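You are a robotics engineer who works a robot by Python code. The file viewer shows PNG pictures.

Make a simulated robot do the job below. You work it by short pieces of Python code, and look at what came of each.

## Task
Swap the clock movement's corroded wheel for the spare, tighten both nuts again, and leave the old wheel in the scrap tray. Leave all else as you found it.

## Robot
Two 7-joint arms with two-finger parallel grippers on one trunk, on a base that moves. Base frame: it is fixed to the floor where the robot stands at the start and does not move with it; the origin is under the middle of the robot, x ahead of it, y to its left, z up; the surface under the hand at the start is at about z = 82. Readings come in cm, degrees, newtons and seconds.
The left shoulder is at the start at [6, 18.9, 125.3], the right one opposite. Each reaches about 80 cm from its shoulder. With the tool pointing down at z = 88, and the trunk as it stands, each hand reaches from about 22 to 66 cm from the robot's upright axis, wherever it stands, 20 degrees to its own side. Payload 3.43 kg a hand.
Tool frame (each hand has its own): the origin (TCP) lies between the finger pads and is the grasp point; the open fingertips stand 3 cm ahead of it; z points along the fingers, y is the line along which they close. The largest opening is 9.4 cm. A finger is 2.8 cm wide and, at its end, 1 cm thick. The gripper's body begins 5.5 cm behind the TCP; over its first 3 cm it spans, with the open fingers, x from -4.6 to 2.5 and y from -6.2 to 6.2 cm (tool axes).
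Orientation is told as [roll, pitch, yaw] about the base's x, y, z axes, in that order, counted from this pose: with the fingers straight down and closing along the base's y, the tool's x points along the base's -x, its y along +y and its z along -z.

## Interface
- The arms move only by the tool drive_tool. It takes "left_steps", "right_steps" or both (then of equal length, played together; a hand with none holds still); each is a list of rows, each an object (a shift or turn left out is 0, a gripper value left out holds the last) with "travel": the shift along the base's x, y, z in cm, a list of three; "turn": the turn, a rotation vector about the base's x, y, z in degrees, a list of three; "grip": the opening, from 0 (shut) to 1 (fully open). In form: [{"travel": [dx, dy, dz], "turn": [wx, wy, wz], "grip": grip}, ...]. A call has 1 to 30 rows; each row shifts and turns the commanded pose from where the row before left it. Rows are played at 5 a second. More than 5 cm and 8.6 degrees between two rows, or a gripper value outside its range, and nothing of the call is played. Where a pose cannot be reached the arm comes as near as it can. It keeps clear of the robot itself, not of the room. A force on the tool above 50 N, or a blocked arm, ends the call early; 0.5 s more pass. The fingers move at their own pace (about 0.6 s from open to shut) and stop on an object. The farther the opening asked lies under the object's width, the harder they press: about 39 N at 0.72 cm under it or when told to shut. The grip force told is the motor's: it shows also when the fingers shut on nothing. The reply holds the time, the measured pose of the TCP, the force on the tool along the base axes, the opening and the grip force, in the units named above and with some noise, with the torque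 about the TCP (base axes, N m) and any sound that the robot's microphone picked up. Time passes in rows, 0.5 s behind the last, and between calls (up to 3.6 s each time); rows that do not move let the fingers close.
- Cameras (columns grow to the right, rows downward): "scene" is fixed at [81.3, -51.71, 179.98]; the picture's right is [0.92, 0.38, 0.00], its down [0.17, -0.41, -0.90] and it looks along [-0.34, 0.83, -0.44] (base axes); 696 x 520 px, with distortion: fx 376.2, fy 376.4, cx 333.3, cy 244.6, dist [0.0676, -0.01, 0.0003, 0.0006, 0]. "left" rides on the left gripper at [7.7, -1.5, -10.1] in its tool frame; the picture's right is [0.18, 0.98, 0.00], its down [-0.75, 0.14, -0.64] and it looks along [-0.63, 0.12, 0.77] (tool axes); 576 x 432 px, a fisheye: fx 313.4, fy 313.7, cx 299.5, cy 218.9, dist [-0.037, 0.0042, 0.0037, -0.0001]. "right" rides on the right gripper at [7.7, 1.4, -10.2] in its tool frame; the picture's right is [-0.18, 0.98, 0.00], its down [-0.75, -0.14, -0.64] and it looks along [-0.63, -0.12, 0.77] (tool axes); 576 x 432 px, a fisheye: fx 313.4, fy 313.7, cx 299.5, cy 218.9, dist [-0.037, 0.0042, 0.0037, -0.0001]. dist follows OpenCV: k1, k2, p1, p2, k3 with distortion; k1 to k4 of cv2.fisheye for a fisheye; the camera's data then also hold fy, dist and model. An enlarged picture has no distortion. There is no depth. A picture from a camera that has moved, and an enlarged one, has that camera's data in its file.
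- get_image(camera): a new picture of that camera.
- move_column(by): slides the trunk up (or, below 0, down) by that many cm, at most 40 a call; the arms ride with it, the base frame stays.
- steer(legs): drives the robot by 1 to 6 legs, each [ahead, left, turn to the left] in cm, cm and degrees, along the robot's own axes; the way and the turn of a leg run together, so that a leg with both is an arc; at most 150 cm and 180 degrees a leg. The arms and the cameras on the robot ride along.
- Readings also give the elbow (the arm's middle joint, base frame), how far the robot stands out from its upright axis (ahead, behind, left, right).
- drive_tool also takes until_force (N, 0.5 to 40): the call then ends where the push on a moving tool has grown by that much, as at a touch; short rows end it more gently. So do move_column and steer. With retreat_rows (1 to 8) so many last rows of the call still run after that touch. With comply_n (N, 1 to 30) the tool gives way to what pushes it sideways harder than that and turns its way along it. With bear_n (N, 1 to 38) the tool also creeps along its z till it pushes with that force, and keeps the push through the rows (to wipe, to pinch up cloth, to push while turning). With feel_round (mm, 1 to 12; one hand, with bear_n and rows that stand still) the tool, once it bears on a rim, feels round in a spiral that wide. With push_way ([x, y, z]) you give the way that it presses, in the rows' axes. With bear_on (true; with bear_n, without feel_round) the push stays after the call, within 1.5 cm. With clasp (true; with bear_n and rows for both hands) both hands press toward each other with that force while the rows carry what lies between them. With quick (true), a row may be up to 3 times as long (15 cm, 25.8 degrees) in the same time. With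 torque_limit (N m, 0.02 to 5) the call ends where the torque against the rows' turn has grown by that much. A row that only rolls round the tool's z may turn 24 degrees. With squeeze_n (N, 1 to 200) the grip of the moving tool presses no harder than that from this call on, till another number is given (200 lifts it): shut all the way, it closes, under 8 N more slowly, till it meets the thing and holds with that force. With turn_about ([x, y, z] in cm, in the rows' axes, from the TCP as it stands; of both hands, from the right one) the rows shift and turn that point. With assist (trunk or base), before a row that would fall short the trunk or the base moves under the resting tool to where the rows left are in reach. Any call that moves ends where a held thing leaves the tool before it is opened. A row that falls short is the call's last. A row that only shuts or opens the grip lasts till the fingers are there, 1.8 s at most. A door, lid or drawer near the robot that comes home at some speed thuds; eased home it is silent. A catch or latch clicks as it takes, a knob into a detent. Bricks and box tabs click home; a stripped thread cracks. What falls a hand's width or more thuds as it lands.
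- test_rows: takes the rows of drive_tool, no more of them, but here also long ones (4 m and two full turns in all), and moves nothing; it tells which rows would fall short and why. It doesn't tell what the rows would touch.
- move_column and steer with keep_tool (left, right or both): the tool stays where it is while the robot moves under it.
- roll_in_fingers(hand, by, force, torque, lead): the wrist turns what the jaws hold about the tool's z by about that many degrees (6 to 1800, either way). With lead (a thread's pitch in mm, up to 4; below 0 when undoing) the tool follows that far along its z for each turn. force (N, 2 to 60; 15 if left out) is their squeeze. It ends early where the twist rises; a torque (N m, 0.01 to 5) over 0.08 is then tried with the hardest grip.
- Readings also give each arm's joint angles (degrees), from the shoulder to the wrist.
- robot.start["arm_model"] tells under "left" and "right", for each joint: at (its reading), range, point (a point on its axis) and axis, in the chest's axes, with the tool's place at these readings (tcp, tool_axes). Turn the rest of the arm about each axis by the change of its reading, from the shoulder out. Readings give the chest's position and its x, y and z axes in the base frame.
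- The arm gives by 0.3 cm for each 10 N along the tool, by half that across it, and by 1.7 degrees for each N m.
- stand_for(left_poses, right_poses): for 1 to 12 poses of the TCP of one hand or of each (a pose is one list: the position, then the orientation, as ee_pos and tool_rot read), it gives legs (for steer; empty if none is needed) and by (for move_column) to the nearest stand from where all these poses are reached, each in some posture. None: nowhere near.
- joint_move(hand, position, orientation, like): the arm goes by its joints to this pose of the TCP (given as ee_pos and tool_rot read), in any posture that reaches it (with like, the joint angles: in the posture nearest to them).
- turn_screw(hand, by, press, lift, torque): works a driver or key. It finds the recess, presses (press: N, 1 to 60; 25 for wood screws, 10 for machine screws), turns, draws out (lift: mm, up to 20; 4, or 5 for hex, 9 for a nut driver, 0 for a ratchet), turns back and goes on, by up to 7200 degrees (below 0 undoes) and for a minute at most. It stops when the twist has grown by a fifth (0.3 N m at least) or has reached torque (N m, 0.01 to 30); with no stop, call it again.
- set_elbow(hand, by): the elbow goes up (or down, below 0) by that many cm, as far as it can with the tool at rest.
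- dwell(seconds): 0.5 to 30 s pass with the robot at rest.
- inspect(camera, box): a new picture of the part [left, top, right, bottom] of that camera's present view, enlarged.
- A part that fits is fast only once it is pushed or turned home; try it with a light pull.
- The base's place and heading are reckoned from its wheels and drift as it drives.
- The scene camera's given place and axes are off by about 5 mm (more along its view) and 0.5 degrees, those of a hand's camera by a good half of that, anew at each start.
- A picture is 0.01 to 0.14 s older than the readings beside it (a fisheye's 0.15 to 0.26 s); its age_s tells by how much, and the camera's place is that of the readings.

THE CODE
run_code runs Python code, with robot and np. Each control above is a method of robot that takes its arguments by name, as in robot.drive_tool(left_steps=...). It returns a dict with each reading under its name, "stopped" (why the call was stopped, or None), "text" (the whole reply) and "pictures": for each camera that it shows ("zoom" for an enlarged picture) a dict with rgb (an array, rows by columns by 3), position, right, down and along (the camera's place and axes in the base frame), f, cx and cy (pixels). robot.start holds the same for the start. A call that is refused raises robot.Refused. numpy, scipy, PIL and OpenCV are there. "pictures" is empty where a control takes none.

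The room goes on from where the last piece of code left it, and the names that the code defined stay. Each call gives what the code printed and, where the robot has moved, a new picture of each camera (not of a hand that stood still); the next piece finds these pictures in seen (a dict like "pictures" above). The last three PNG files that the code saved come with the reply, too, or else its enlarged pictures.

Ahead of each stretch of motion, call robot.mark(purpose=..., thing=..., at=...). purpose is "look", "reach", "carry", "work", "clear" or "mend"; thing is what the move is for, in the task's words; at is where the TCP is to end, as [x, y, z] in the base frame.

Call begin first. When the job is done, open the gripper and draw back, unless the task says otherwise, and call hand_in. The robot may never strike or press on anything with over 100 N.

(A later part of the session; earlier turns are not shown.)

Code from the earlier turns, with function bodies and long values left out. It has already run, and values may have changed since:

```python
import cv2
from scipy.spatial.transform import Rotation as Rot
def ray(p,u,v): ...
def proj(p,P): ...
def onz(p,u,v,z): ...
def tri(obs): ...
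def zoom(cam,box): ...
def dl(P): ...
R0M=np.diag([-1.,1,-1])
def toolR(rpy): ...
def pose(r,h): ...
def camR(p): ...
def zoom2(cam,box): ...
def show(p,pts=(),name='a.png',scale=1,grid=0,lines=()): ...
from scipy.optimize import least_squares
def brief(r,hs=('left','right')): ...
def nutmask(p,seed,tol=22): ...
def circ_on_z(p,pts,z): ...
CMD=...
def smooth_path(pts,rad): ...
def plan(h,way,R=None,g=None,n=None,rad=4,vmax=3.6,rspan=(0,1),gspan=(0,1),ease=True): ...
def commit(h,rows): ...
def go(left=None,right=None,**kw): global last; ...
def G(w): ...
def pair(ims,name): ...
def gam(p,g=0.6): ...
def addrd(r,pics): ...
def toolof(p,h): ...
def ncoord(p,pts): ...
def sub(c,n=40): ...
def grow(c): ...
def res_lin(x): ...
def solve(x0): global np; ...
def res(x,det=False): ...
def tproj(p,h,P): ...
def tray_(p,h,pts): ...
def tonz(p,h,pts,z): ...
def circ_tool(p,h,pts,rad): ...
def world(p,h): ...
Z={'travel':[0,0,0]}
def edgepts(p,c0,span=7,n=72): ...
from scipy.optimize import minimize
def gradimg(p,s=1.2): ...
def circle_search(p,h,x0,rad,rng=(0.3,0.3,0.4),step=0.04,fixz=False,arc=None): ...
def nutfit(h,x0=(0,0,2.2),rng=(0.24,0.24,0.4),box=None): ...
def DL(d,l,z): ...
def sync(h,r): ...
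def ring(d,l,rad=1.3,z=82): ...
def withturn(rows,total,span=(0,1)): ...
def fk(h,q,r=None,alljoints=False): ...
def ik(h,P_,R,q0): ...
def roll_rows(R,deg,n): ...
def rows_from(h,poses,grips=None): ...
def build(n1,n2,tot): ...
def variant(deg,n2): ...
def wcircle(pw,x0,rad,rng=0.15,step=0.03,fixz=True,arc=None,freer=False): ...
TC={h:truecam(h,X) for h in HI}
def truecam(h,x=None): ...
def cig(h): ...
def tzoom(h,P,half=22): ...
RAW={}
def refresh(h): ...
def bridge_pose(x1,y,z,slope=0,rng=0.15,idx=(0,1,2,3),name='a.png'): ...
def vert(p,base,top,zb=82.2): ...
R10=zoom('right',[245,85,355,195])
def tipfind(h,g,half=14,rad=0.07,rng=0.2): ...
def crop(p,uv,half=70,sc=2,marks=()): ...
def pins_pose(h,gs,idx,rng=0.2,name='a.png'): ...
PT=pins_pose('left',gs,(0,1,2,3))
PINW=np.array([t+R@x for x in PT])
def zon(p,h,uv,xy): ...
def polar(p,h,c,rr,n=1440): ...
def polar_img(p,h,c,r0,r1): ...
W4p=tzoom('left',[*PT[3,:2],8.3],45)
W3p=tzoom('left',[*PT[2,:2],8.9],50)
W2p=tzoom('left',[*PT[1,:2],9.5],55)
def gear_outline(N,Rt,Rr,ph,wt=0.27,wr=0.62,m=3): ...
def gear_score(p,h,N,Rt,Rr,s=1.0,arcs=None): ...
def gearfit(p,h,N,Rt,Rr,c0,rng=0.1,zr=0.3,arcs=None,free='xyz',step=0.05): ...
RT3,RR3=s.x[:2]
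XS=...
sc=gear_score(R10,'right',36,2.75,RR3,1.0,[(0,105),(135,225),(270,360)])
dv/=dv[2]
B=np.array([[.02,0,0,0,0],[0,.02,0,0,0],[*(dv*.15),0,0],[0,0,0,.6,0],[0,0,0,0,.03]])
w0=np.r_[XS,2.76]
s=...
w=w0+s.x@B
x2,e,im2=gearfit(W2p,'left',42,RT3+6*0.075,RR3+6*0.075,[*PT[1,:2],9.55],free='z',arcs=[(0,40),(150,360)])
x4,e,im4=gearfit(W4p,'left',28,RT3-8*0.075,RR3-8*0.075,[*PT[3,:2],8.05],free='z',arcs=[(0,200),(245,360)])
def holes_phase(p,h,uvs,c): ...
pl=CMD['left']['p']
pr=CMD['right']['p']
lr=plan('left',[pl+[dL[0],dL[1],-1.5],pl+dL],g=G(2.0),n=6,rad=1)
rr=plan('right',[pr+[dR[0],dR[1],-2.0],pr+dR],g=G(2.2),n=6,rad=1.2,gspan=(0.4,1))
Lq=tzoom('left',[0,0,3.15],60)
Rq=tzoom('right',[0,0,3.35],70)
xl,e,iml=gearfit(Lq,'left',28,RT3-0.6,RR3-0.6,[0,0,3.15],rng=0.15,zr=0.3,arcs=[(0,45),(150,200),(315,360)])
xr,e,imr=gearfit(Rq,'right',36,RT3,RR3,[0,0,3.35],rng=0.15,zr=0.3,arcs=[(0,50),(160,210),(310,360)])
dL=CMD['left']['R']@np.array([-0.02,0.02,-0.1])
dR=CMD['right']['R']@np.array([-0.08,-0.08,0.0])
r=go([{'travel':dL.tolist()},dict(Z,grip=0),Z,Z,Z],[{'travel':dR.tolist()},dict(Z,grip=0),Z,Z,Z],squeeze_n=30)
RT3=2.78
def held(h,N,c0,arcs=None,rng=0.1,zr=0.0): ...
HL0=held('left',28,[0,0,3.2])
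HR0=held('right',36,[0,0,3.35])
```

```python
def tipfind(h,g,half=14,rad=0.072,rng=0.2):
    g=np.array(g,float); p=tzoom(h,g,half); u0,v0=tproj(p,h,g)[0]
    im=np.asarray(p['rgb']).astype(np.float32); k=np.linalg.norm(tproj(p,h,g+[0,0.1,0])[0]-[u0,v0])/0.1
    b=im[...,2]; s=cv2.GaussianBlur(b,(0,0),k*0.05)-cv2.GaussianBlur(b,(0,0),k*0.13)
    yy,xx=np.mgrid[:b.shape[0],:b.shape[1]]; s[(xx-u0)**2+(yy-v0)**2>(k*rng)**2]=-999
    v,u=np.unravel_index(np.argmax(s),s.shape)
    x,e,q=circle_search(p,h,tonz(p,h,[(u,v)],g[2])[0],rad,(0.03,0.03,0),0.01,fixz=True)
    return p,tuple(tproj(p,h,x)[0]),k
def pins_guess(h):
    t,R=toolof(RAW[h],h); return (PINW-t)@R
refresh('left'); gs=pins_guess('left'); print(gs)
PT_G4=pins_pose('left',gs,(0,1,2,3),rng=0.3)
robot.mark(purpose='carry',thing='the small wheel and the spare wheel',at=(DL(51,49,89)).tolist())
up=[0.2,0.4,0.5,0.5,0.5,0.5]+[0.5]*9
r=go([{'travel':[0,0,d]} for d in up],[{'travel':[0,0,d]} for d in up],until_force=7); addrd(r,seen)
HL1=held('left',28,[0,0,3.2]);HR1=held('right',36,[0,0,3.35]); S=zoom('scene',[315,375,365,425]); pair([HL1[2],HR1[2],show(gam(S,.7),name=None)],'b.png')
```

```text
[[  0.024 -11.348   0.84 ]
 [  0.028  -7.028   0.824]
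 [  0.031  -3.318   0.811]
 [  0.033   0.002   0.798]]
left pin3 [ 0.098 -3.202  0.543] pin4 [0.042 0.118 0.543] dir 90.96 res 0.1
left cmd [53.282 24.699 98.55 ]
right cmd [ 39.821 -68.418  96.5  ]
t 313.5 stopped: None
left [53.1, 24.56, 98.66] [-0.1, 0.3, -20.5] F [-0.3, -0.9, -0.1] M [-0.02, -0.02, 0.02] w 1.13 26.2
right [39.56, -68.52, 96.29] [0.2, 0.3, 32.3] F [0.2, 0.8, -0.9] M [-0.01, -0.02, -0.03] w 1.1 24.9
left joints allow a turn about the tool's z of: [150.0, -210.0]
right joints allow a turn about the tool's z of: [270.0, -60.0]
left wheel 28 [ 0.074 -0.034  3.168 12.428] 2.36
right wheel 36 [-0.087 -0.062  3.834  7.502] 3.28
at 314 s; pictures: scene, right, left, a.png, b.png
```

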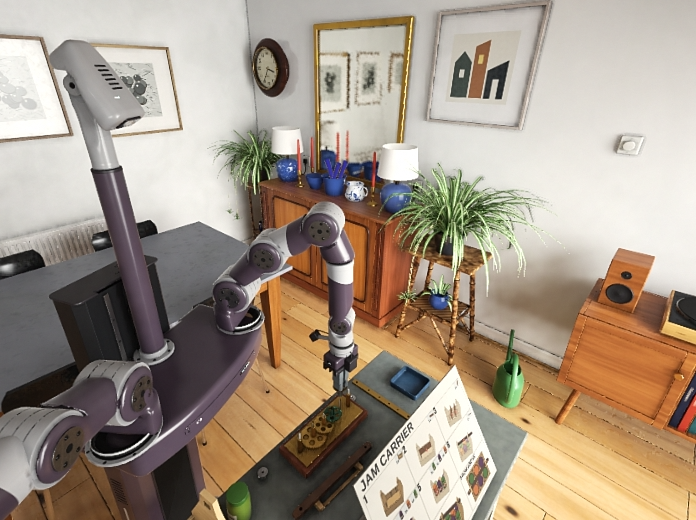

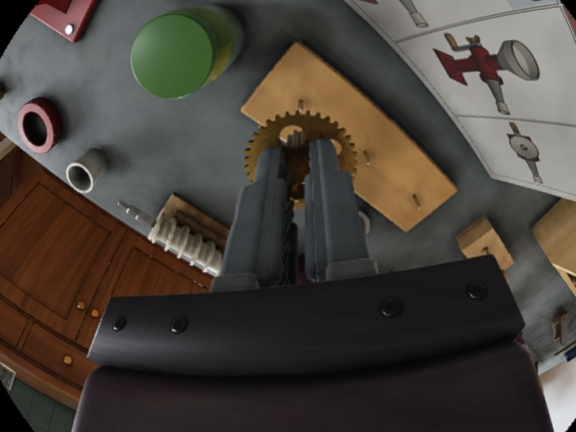

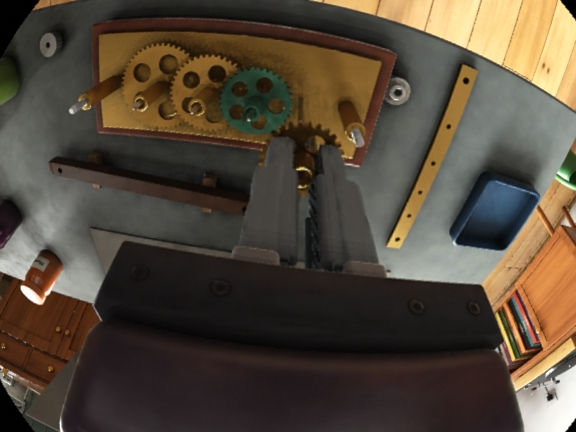

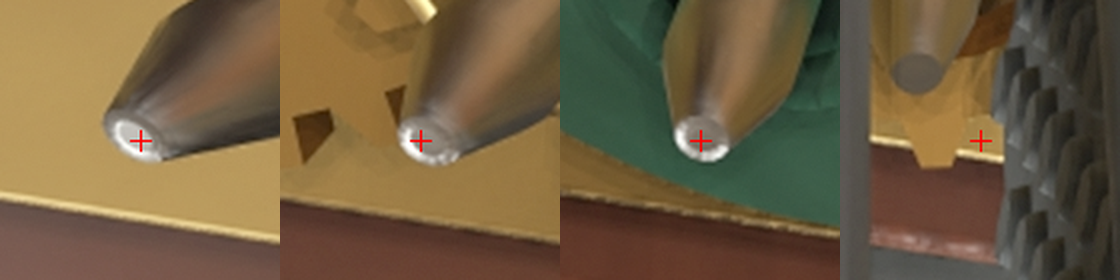

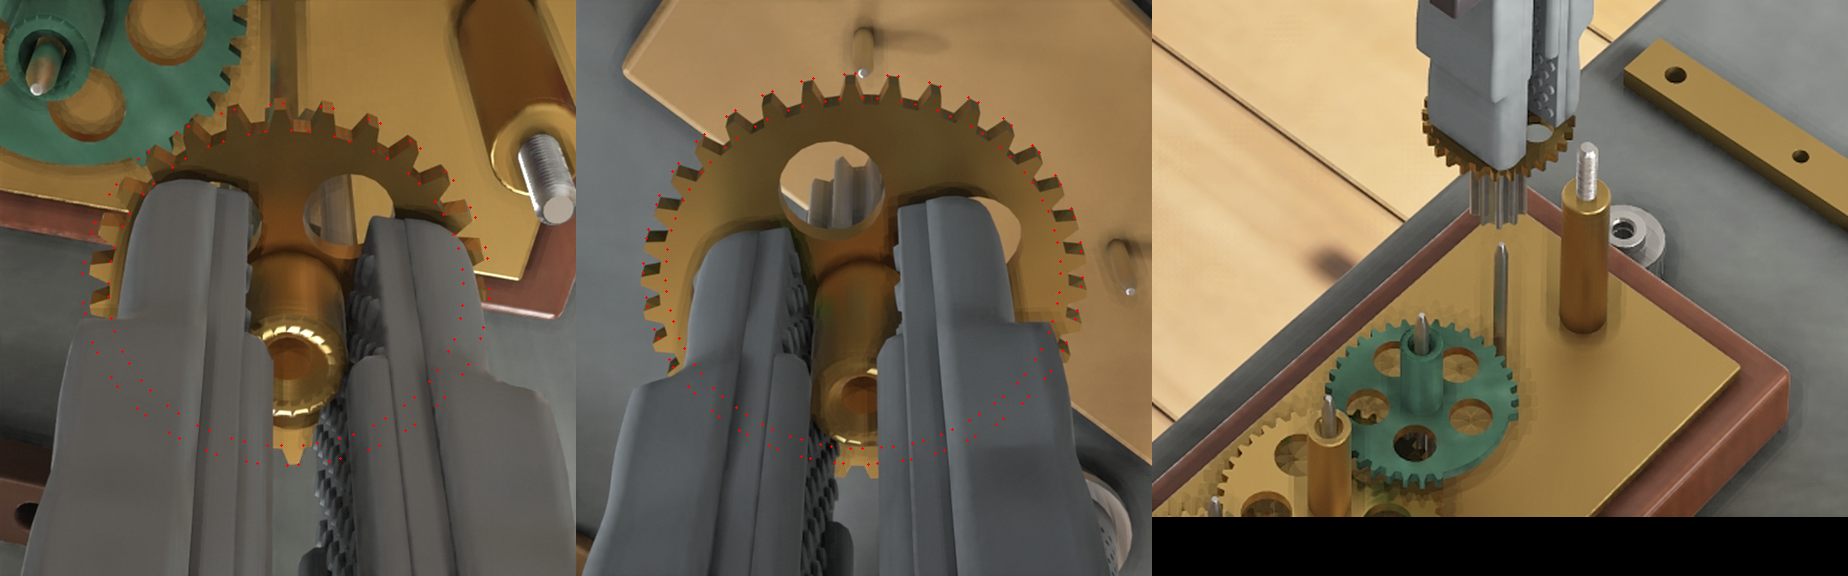

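```python
refresh('left'); gs=pins_guess('left')
PT_L4=pins_pose('left',gs[:3],(0,1,2),rng=0.25)
W4LIFT=dict(cmd={k:np.copy(v) for k,v in CMD['left'].items()},r=r,raw=RAW['left'],S=S)
print('tip4 while gripped',tonz(HL0[1],'left',[(288,432)],PT_L4[3,2]-7.15), 'hub top',circle_search(HL1[1],'left',tonz(HL1[1],'left',[(293,368)],1.8)[0],0.6,(0.06,0.06,0),0.02,fixz=True)[:2])
W4S=DL(51,49,0); pl=CMD['left']['p']
lr=plan('left',[DL(47,44.5,98.8),W4S+[0,0,98],W4S+[0,0,90.0]],n=10,rad=3)
tt=robot.test_rows(left_steps=lr)['text']; print(tt); assert tt.startswith('every')
robot.mark(purpose='carry',thing='the small wheel',at=(W4S+[0,0,88.9]).tolist())
r=go(lr); print(r['left_joint angles'])
if not r['stopped']:
    r=go([{'travel':[0,0,-0.4]},{'travel':[0,0,-0.3]}]+[{'travel':[0,0,-0.1]}]*10,until_force=2.5); addrd(r,seen)
    S2=zoom('scene',[340,385,390,435]); HL2=held('left',28,[0,0,3.2]); pair([HL2[2],show(gam(S2,.7),name=None)],'b.png')
```

```text
left pin3 [-0.101 -3.34   7.911] pin4 [-0.098 -0.02   7.911] dir 89.95 res 0.003
tip4 while gripped [[ 0.044 -0.013  0.761]] hub top (array([ 0.134, -0.007,  1.8  ]), np.float64(2.57436609836819))
every row is in reach
left cmd [64.683 28.602 90.   ]
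t 316.0 stopped: None
left [64.47, 28.46, 90.2] [-0.1, 0.2, -20.5] F [-0.3, -0.2, -0.5] M [0.01, 0.0, 0.0] w 1.13 26.4
left joints allow a turn about the tool's z of: [140.0, -200.0]
[13.0, 64.0, 1.9, 98.5, 0.2, 15.8, -33.7]
left cmd [64.5  28.52 88.6 ]
t 318.9 stopped: stopped in row 12 (left hand): the force on the tool changed by as much as was asked; the commanded pose now lies on the row's line, as far along as the tool got
left [64.5, 28.52, 88.6] [-0.1, 0.3, -20.5] F [0.1, 0.5, -0.9] M [0.02, -0.01, 0.02] w 1.13 26.2
left joints allow a turn about the tool's z of: [140.0, -200.0]
stopped in row 12 (left hand): the force on the tool changed by as much as was asked; the commanded pose now lies on the row's line, as far along as the tool got
left wheel 28 [ 0.058 -0.015  3.217  0.137] 2.0
at 319 s; pictures: scene, left, a.png, b.png
```

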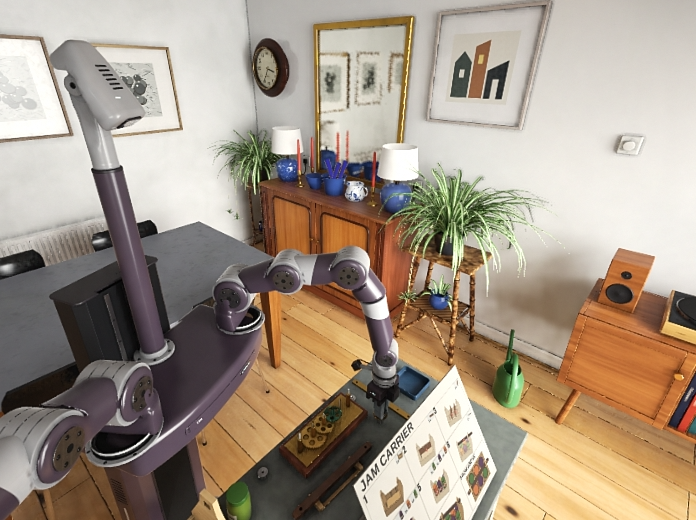

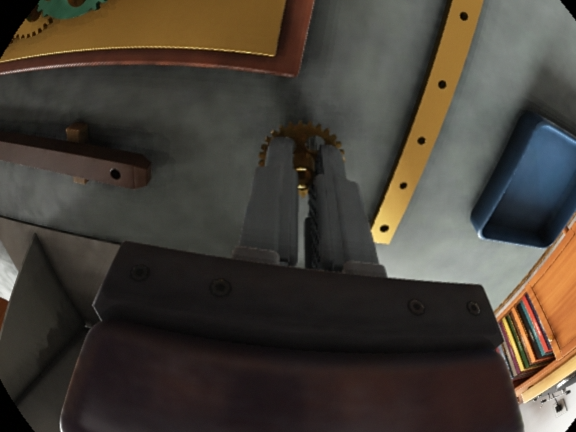

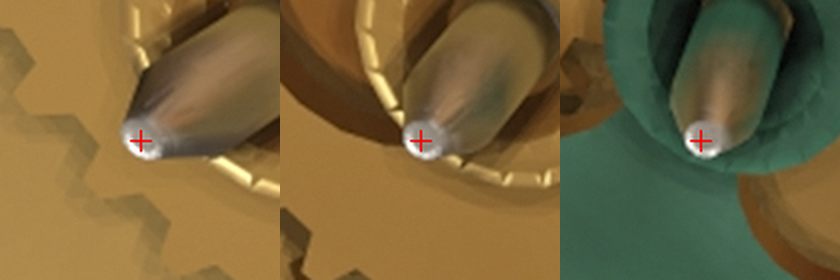

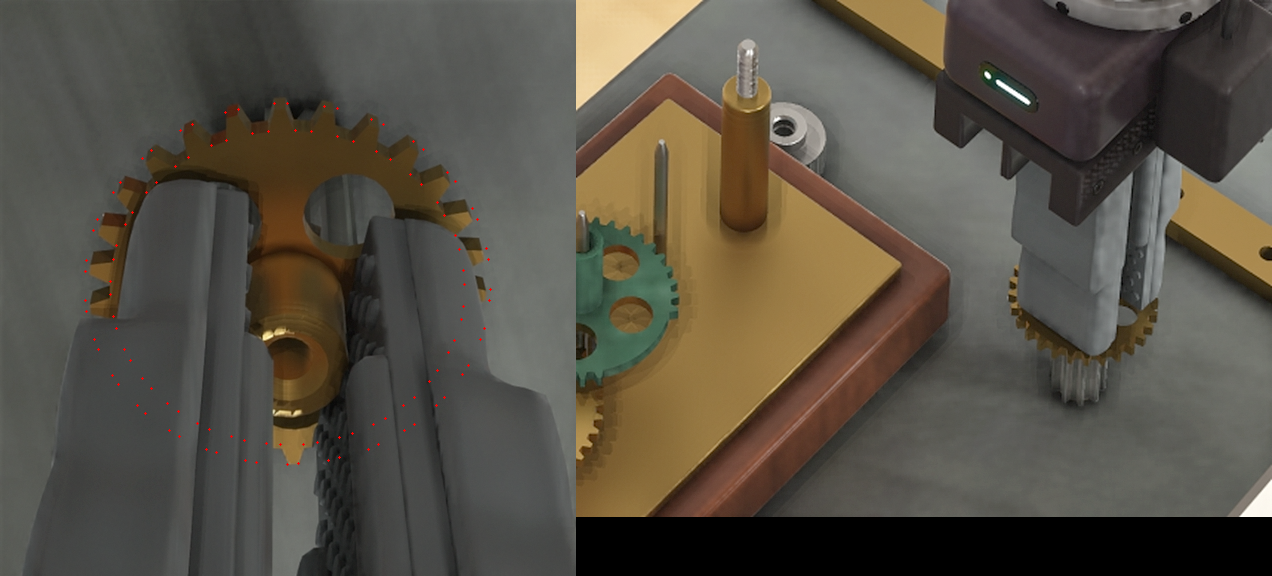

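```python
W4PARK=dict(p=CMD['left']['p'].copy(),R=CMD['left']['R'].copy(),tool=toolof(RAW['left'],'left'),img=HL2[1])
robot.mark(purpose='clear',thing='the small wheel',at=(W4S+[0,0,93]).tolist())
r=go([{'travel':[0,0,-0.04]},dict(Z,grip=G(1.5)),dict(Z,grip=G(1.9)),dict(Z,grip=G(2.3))])
refresh('left'); p=tzoom('left',[0,0,3.2],60); S2=zoom('scene',[340,385,390,435]); pair([show(gam(p,.8),name=None),show(gam(S2,.7),name=None)],'b.png')
robot.mark(purpose='reach',thing='the corroded wheel',at=[52.0,21.55,90.9])
pl=CMD['left']['p']; T3=np.array([PINW[2,0]+0.05,PINW[2,1],0])
lr=plan('left',[pl+[0,0,7.6],T3+[0,0,96.2],T3+[0,0,91.0]],n=13,rad=2.5)
tt=robot.test_rows(left_steps=lr)['text']; print(tt); assert tt.startswith('every')
r=go(lr); addrd(r,seen); print(r['left_joint angles'])
refresh('left'); gs=pins_guess('left'); PT=pins_pose('left',gs,(0,1,2,3),rng=0.25)
```

```text
left cmd [64.5  28.52 88.56]
t 319.8 stopped: None
left [64.5, 28.45, 88.53] [0.0, 0.3, -20.4] F [-0.1, -0.1, 1.7] M [0.02, -0.02, 0.03] w 2.29 0.1
left joints allow a turn about the tool's z of: [140.0, -200.0]
every row is in reach
left cmd [52.001 21.561 91.   ]
t 322.8 stopped: None
left [52.07, 21.61, 90.98] [-0.1, 0.5, -20.6] F [-0.1, -0.2, 0.2] M [0.0, -0.02, 0.01] w 2.29 0.0
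left joints allow a turn about the tool's z of: [140.0, -190.0]
[4.7, 50.5, 15.8, 122.5, 0.0, -8.5, -25.2]
left pin3 [ 0.21  -0.005  0.052] pin4 [0.181 3.315 0.052] dir 90.49 res 0.15
at 323 s; pictures: scene, left, b.png, a.png
```

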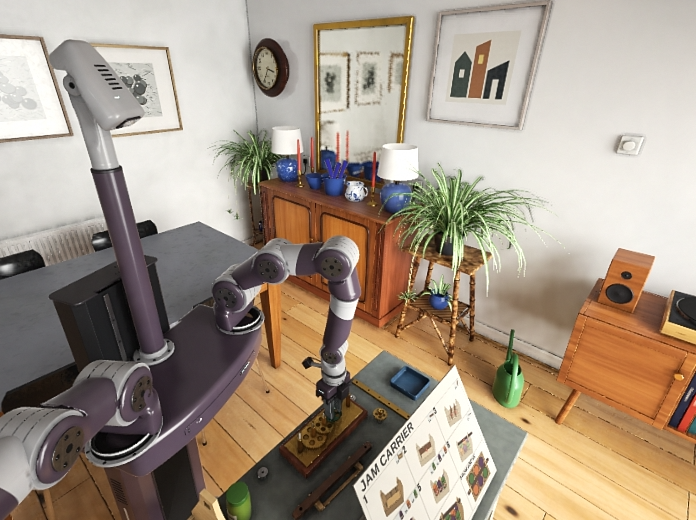

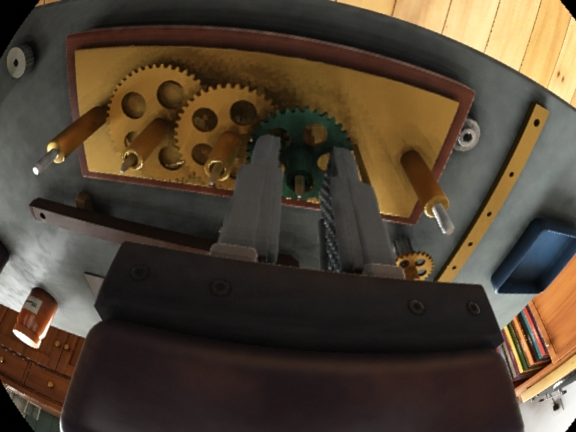

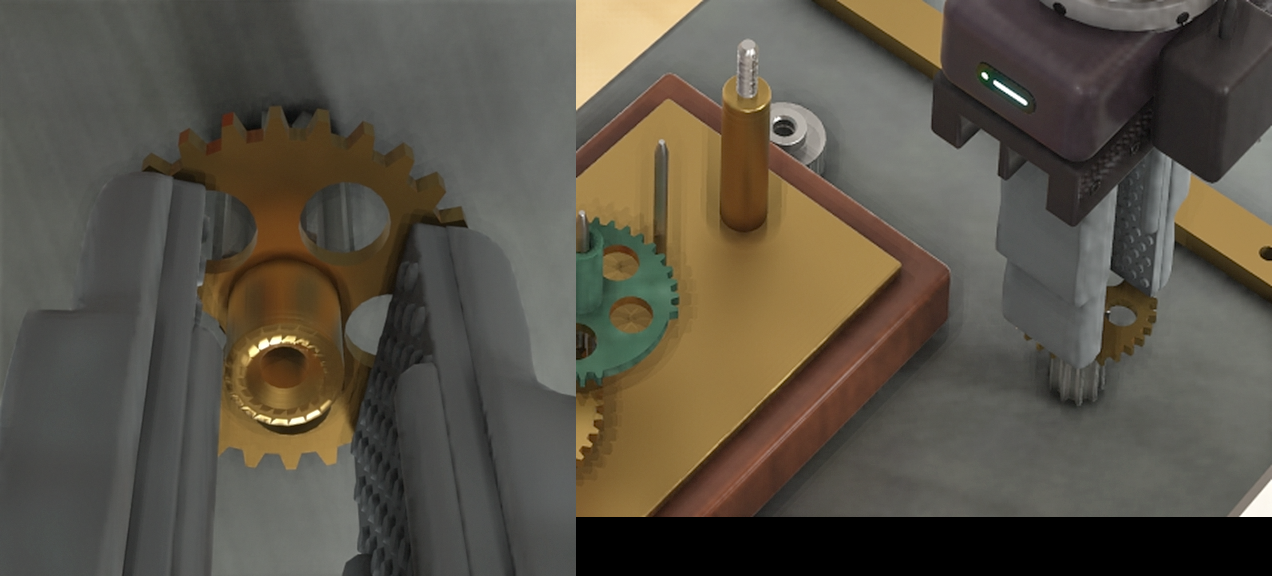

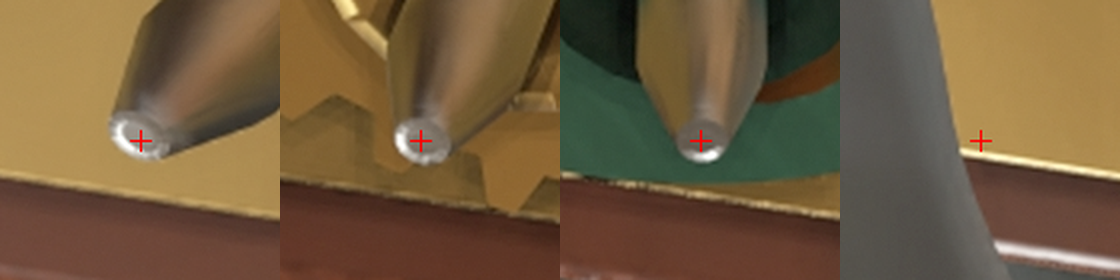

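```python
PT=pins_pose('left',gs[:3],(0,1,2),rng=0.25)
W3g=tzoom('left',[*PT[2,:2],3.45],70)
p=zoom('left',[380,225,440,285]); S2=zoom('scene',[368,402,392,426]); pair([show(gam(W3g,.7),name=None),show(gam(p,.6),name=None),show(gam(S2,.7),name=None)],'b.png')
```

```text
left pin3 [ 0.055 -0.117  0.354] pin4 [0.063 3.203 0.354] dir 89.85 res 0.005
at 323 s; pictures: a.png, b.png
```

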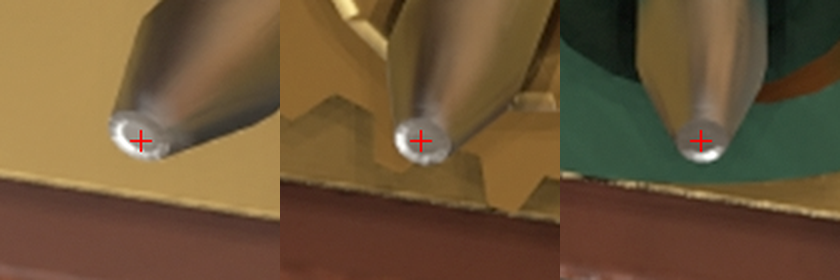

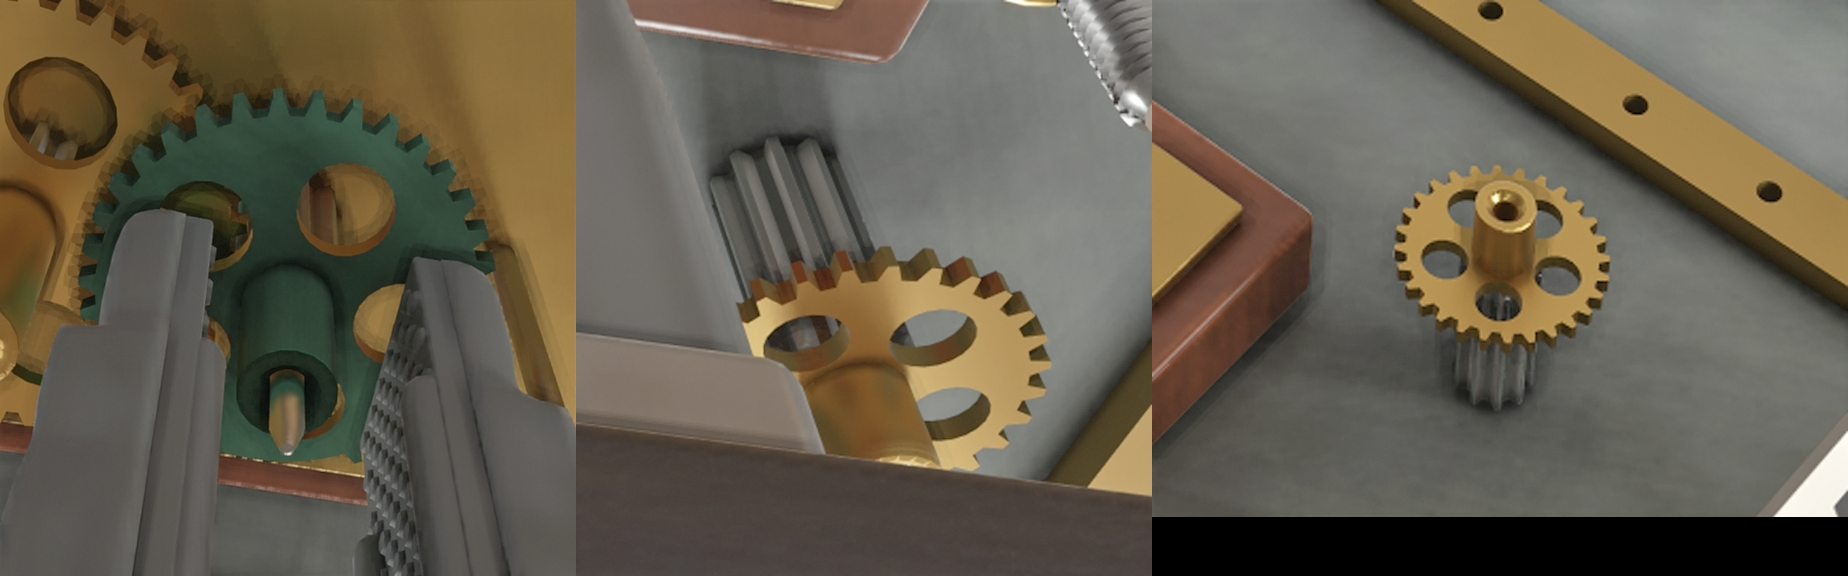

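```python
dL=CMD['left']['R']@np.array([0.03,-0.11,0.1])
r=go([{'travel':dL.tolist()},dict(Z,grip=0),Z,Z,Z],squeeze_n=30)
robot.mark(purpose='carry',thing='the corroded wheel',at=DL(49,67,89).tolist())
r=go([{'travel':[0,0,d]} for d in [0.2,0.4]+[0.5]*13],until_force=7); addrd(r,seen)
HO=held('left',36,[0,0,3.55]); S=zoom('scene',[310,380,360,430]); Lt=zoom('left',[400,120,576,290]); Ltw=world(Lt,'left')
pair([HO[2],show(gam(S,.7),name=None),show(Lt,name=None)],'b.png')
```

```text
left cmd [51.933 21.468 90.9  ]
t 324.3 stopped: None
left [52.06, 21.38, 90.9] [-0.1, 0.3, -20.4] F [0.9, 1.6, 1.4] M [0.01, 0.04, 0.0] w 1.1 25.7
left joints allow a turn about the tool's z of: [140.0, -190.0]
left cmd [51.933 21.468 98.   ]
t 327.8 stopped: None
left [51.83, 21.41, 98.03] [-0.1, 0.5, -20.6] F [0.5, -0.9, -1.3] M [0.02, 0.01, -0.01] w 1.1 25.2
left joints allow a turn about the tool's z of: [310.0, -360.0]
left wheel 36 [ 0.085 -0.025  3.649  6.973] 3.03
at 328 s; pictures: scene, left, b.png
```

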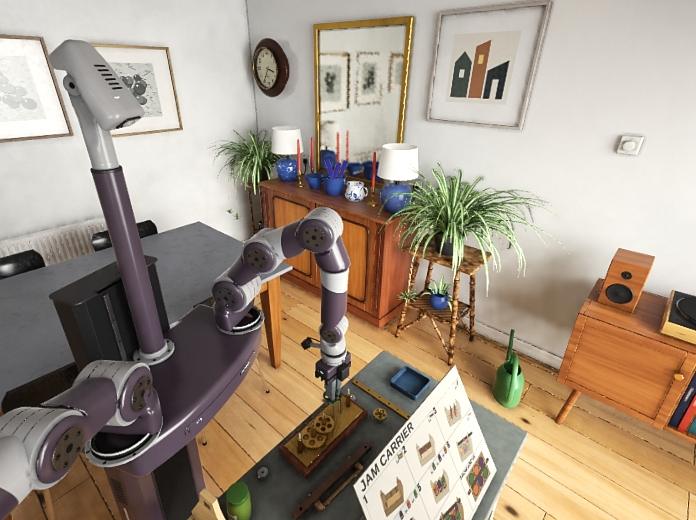

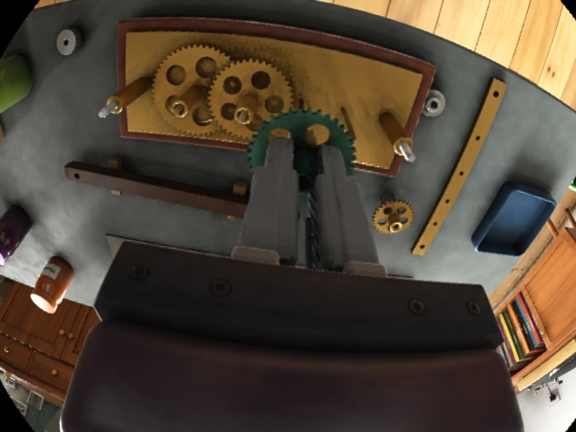

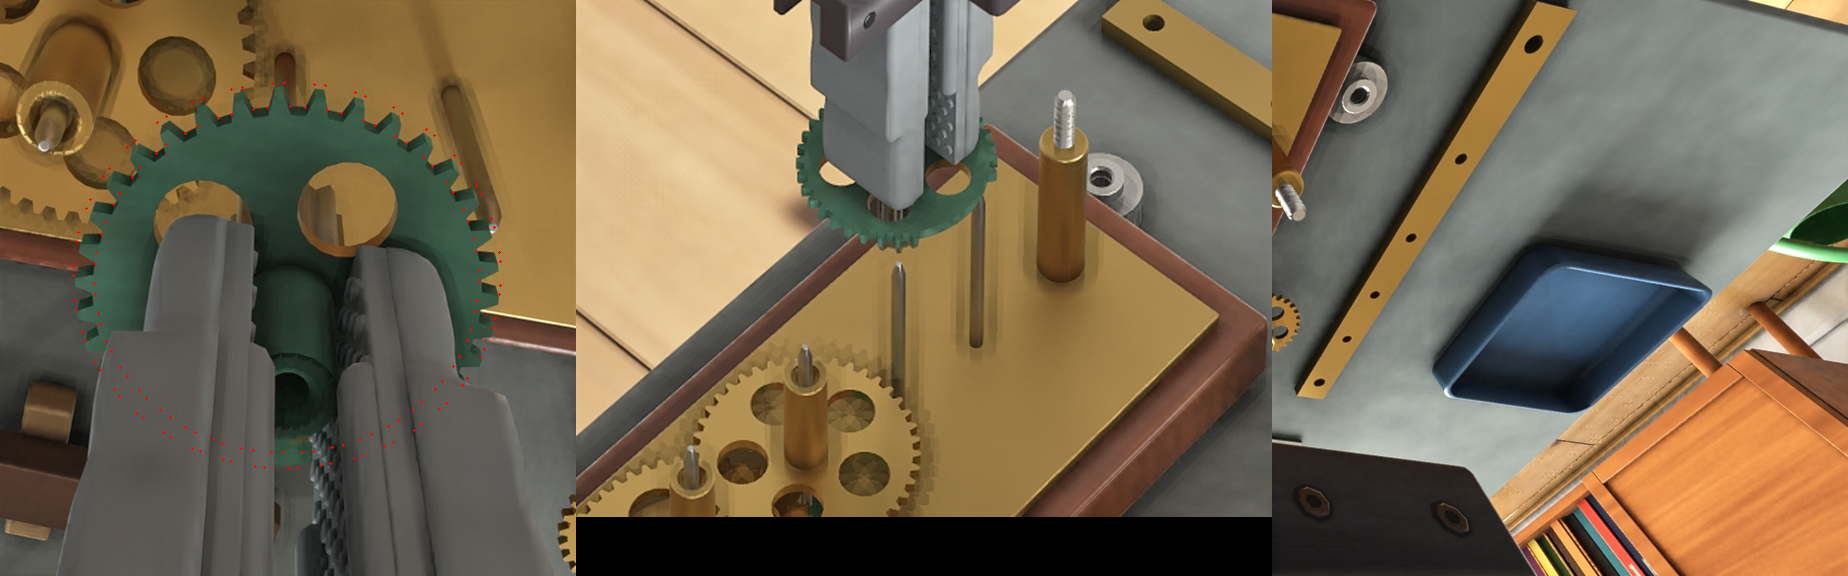

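```python
C=[onz(Ltw,*a,84.3) for a in [(274,263),(440,291),(306,414),(170,397)]]; print([dl(c) for c in C]); TR=np.mean(C,0); TR[2]=0; print(dl(TR))
pl=CMD['left']['p']; pr=CMD['right']['p']
lr=plan('left',[pl+[0,0,1.6],TR+[0,0,99.3],TR+[0,0,89.8]],n=18,rad=4)
T3=np.array([PINW[2,0],PINW[2,1],0])
rr=plan('right',[[45,-61,103.5],[57,-42,104.5],[60,-18,104],[56.5,9,101.5],T3+[0,0,99.0]],toolR([0,0,29.2]),n=30,rad=10)
print(max(np.linalg.norm(w['travel']) for w in rr))
lr2=lr+[Z]*12
print(robot.test_rows(left_steps=lr2,right_steps=rr)['text'])
p=pr.copy();q=pl.copy()
for w,v in zip(rr,lr2): p=p+w['travel'];q=q+v['travel']; print(dl(p).round(1),dl(q).round(1))
```

```text
[array([44.962, 62.061, 84.3  ]), array([44.94 , 71.731, 84.3  ]), array([54.581, 71.769, 84.3  ]), array([54.731, 62.509, 84.3  ])]
[49.804 67.017  0.   ]
4.356332749976689
every row is in reach
[ 60.9 -50.5  96.7] [41.5 37.9 98.3]
[ 61.1 -49.8  97.2] [41.6 38.3 99.1]
[ 61.4 -48.7  98.1] [42.  39.8 99.5]
[ 61.8 -47.1  99.3] [42.6 42.  99.6]
[ 62.3 -45.  100.8] [43.4 44.7 99.5]
[ 63.  -42.2 102.1] [44.2 47.5 99.5]
[ 63.8 -38.6 103.1] [45.  50.3 99.5]
[ 64.8 -34.5 103.8] [45.8 53.1 99.4]
[ 65.7 -30.3 104. ] [46.6 55.9 99.4]
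[ 66.5 -26.  104.2] [47.4 58.7 99.4]
[ 66.8 -21.6 104.3] [48.2 61.4 99.4]
[ 66.7 -17.3 104.4] [49.  64.2 99.2]
[ 66.2 -13.  104.3] [49.7 66.5 97.7]
[ 65.4  -8.7 104.3] [49.8 67.  95. ]
[ 64.4  -4.5 104.2] [49.8 67.  92.7]
[ 63.2  -0.3 104. ] [49.8 67.  91.1]
[ 61.8   3.8 103.8] [49.8 67.  90.1]
[ 60.1   7.9 103.5] [49.8 67.  89.8]
[ 58.3  11.8 103.2] [49.8 67.  89.8]
[ 56.3  15.7 102.8] [49.8 67.  89.8]
[ 54.3  19.5 102.4] [49.8 67.  89.8]
[ 52.2  23.3 101.9] [49.8 67.  89.8]
[ 50.   26.9 101.4] [49.8 67.  89.8]
[ 47.9  30.  100.8] [49.8 67.  89.8]
[ 46.   32.5 100.3] [49.8 67.  89.8]
[44.4 34.5 99.9] [49.8 67.  89.8]
[43.1 36.1 99.5] [49.8 67.  89.8]
[42.2 37.2 99.2] [49.8 67.  89.8]
[41.6 37.8 99.1] [49.8 67.  89.8]
[41.4 38.  99. ] [49.8 67.  89.8]
at 328 s; pictures: scene
```

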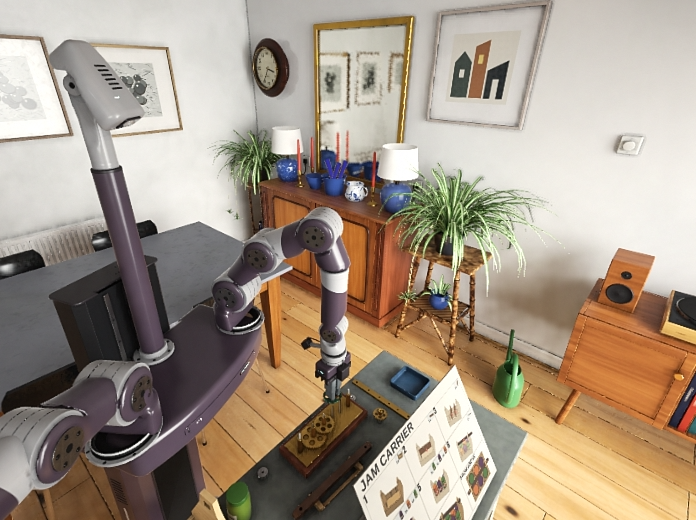

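```python
rr=plan('right',[DL(61,-43,103.5),DL(60,-22,104.5),DL(55,2,104),DL(48,22,101.5),T3+[0,0,99.0]],toolR([0,0,29.2]),n=30,rad=10)
tt=robot.test_rows(left_steps=lr2,right_steps=rr)['text']; print(tt); assert tt.startswith('every')
robot.mark(purpose='carry',thing='the corroded wheel and the spare wheel',at=(TR+[0,0,88.6]).tolist())
r=go(lr2,rr); addrd(r,seen); print(r['left_joint angles'],r['right_joint angles'])
if not r['stopped']:
    r=go([{'travel':[0,0,-0.4]},{'travel':[0,0,-0.3]}]+[{'travel':[0,0,-0.12]}]*10,until_force=2.5)
    S=zoom('scene',[380,345,440,405]); S2=zoom('scene',[310,380,360,430]); pair([show(gam(S,.8),name=None),show(gam(S2,.7),name=None)],'b.png')
```

```text
every row is in reach
left cmd [69.721 45.942 89.8  ]
right cmd [51.951 21.561 99.   ]
t 334.9 stopped: None
left [69.82, 45.97, 89.71] [-0.2, 0.3, -20.5] F [-0.4, -0.5, -0.5] M [0.0, -0.01, -0.02] w 1.1 25.7
right [51.73, 21.47, 98.77] [0.1, 0.4, 29.7] F [0.2, 0.1, -1.2] M [0.0, 0.0, -0.04] w 1.1 24.8
left joints allow a turn about the tool's z of: [120.0, -220.0]
right joints allow a turn about the tool's z of: [140.0, -190.0]
[30.4, 79.8, -3.5, 62.9, -0.2, 41.0, -50.7] [-55.8, 54.3, 8.9, 79.2, 0.4, 37.8, 25.7]
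left cmd [69.88 45.94 88.46]
t 337.4 stopped: stopped in row 10 (left hand): the force on the tool changed by as much as was asked; the commanded pose now lies on the row's line, as far along as the tool got
left [69.88, 45.94, 88.46] [-0.2, 0.3, -20.5] F [0.2, -0.3, -1.8] M [-0.02, -0.02, -0.01] w 1.1 25.2
left joints allow a turn about the tool's z of: [120.0, -220.0]
stopped in row 10 (left hand): the force on the tool changed by as much as was asked; the commanded pose now lies on the row's line, as far along as the tool got
at 337 s; pictures: scene, right, left, b.png
```

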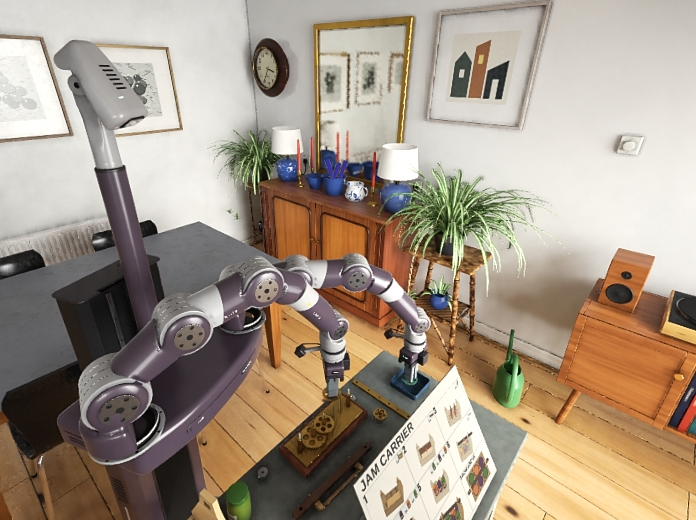

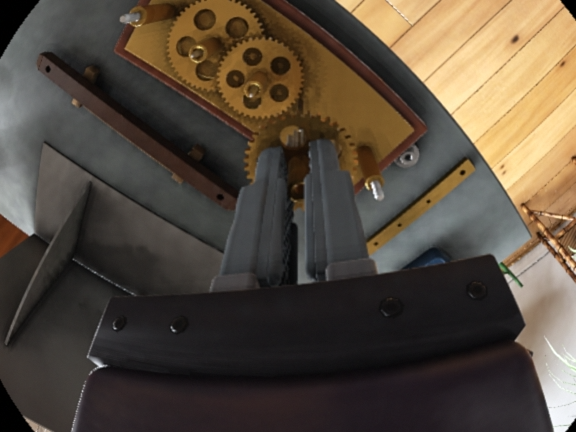

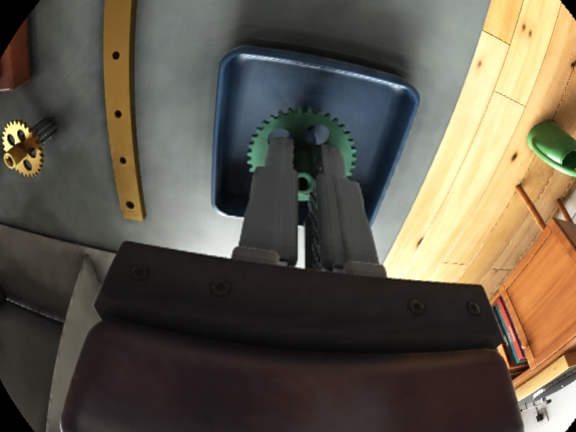

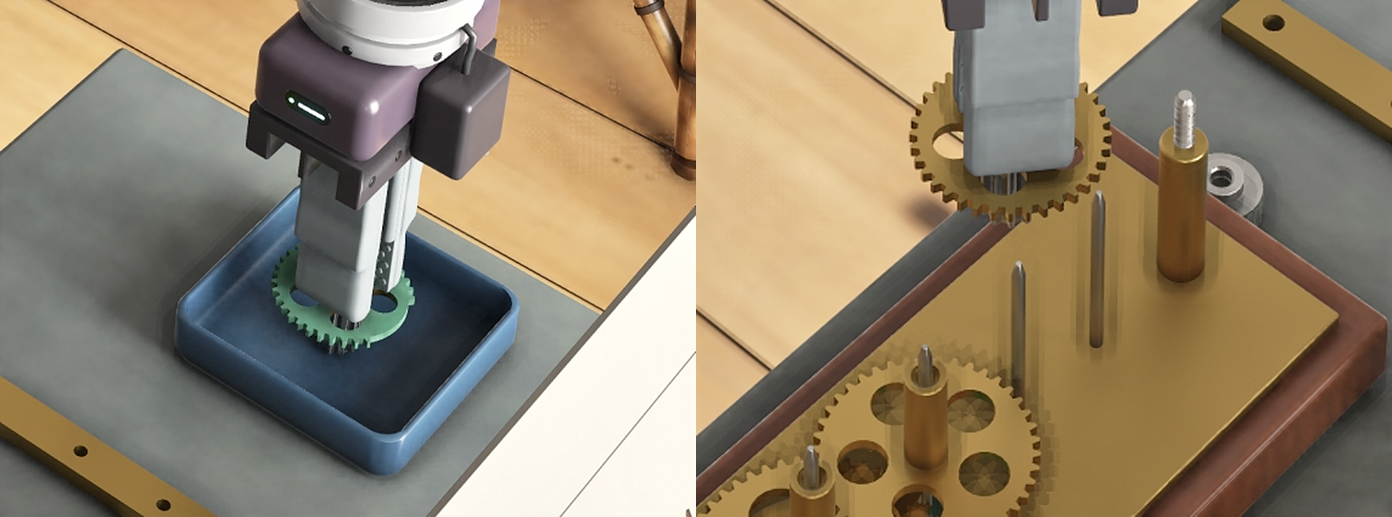

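```python
CMD['left']['g']=G(1.1)
robot.mark(purpose='clear',thing='the corroded wheel',at=(TR+[0,0,95]).tolist())
rows=[{'travel':[0,0,-0.04]},dict(Z,grip=G(1.5)),dict(Z,grip=G(1.9)),dict(Z,grip=G(2.4)),Z]+plan('left',[CMD['left']['p']+[0,0,6.5]],n=5)
r=go(rows); addrd(r,seen)
refresh('right'); gs=pins_guess('right'); print(gs)
PT=pins_pose('right',gs[:2],(0,1),rng=0.45)
HR2=held('right',36,[0,0,3.35]); Rb=tzoom('right',[*PT[2,:2],PT[2,2]+6.1],30)
L11=zoom('left',[0,40,110,150])
pair([show(gam(HR2[1],.7),name=None),show(gam(Rb,.7),tproj(Rb,'right',[[*PT[2,:2],PT[2,2]+d] for d in (4.5,5,5.5,6.1)]),name=None),show(gam(L11,.8),name=None)],'b.png')
```

```text
left cmd [69.88 45.94 94.92]
t 339.7 stopped: None
left [69.85, 45.92, 94.9] [-0.2, 0.1, -20.5] F [-0.6, -0.1, -0.6] M [-0.03, -0.02, 0.02] w 2.4 0.1
left joints allow a turn about the tool's z of: [120.0, -220.0]
[[ 5.752 -5.535  8.024]
 [ 2.437 -2.766  8.   ]
 [-0.41  -0.387  7.98 ]
 [-2.957  1.742  7.961]]
right pin3 [-0.239 -0.124  8.147] pin4 [-2.791  2.     8.147] dir 140.22 res 0.0
right wheel 36 [-0.082 -0.053  3.502  7.656] 2.27
at 340 s; pictures: scene, left, a.png, b.png
```

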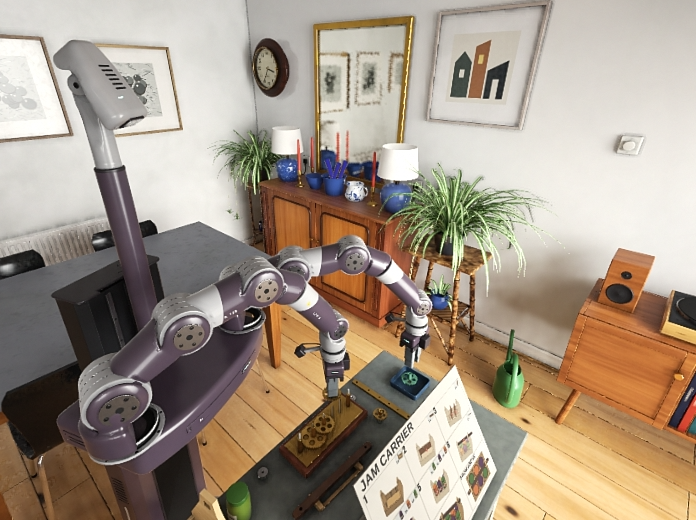

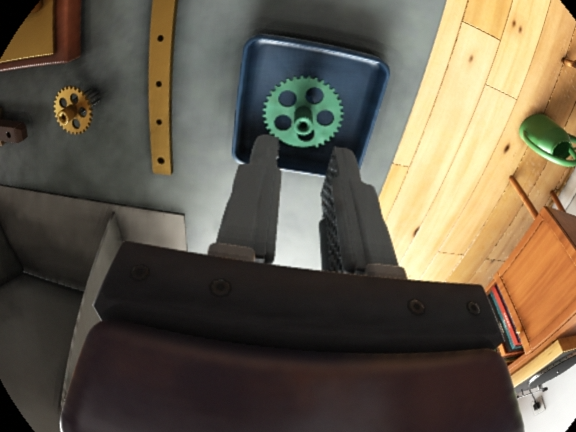

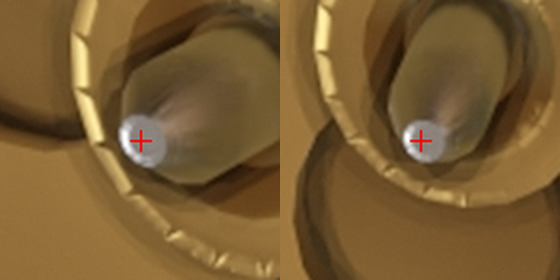

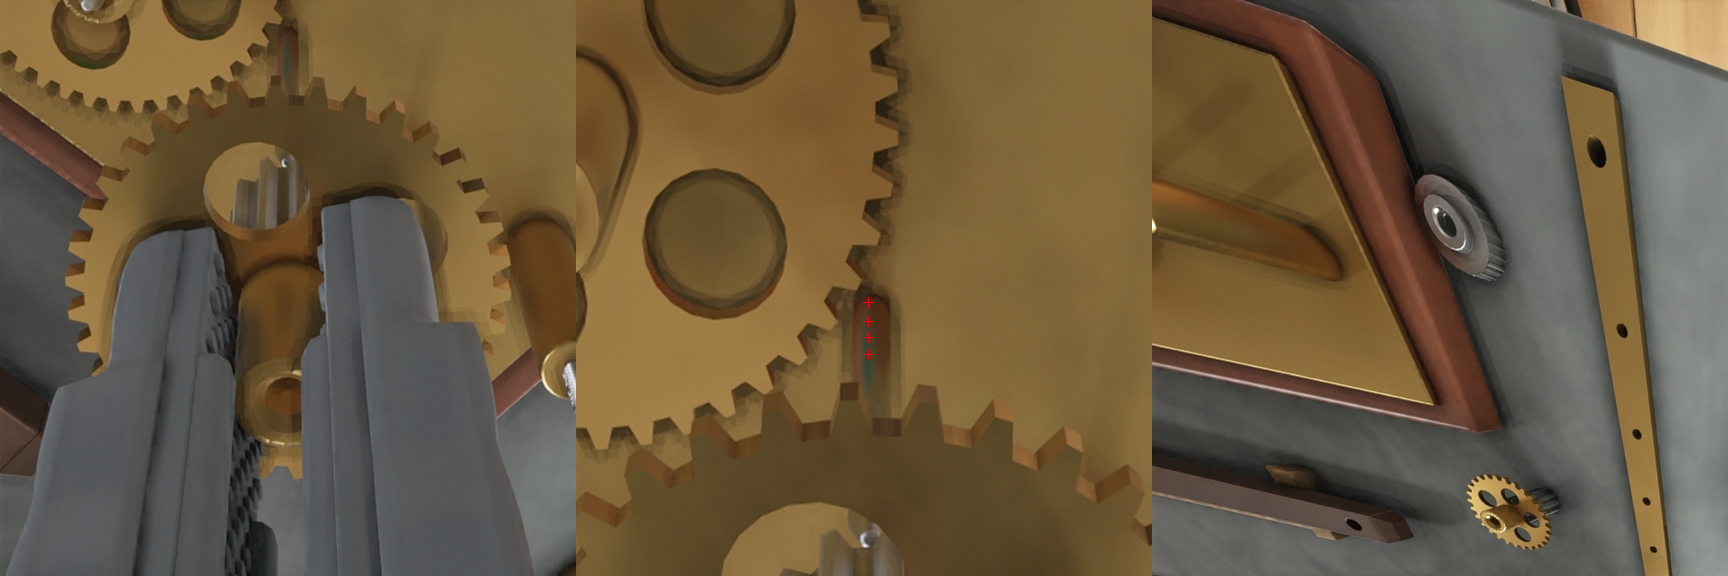

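```python
PT=pins_pose('right',PT[:3],(0,1,2),rng=0.12)
p=HR2[1]
for z in (3.25,3.35,3.45):
    Q=tonz(p,'right',[(270,478),(290,478),(66,283),(68,258),(509,272),(508,294),(276,85),(316,86),(97,180),(463,168)],z)[:,:2]
    s=least_squares(lambda x:np.linalg.norm(Q-x[:2],axis=1)-x[2],[0,0,2.7]); print(z,s.x,s.fun)
print('hub top',circle_search(p,'right',tonz(p,'right',[(283,398)],1.25)[0],0.6,(0.08,0.08,0),0.02,fixz=True)[:2])
pf=tzoom('right',[0.7,-0.2,6.15],14); 
th=np.linspace(-1.5,1.5,30)
show(gam(pf,.7),tproj(pf,'right',[PT[2]]),'b.png',lines=[list(map(tuple,tproj(pf,'right',np.c_[0.0+0.8*np.cos(th),-0.04+0.8*np.sin(th),np.full(30,6.15)])))])
print(Rot.from_matrix(toolof(RAW['right'],'right')[1]@R0M).as_euler('xyz',degrees=True))
```

```text
right pin3 [-0.236 -0.119  8.13 ] pin4 [-2.787  2.006  8.13 ] dir 140.21 res 0.002
3.25 [ 0.056 -0.038  2.711] [ 0.013  0.003 -0.013 -0.016  0.006 -0.004  0.018  0.023  0.005 -0.035]
3.35 [-0.001 -0.049  2.732] [ 0.013  0.003 -0.013 -0.016  0.006 -0.004  0.018  0.023  0.005 -0.035]
3.45 [-0.058 -0.06   2.753] [ 0.013  0.003 -0.013 -0.016  0.006 -0.005  0.018  0.023  0.005 -0.036]
hub top (array([-0.006, -0.037,  1.25 ]), np.float64(2.293936306406905))
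[ 0.151  0.397 29.597]
at 340 s; pictures: a.png, b.png
```

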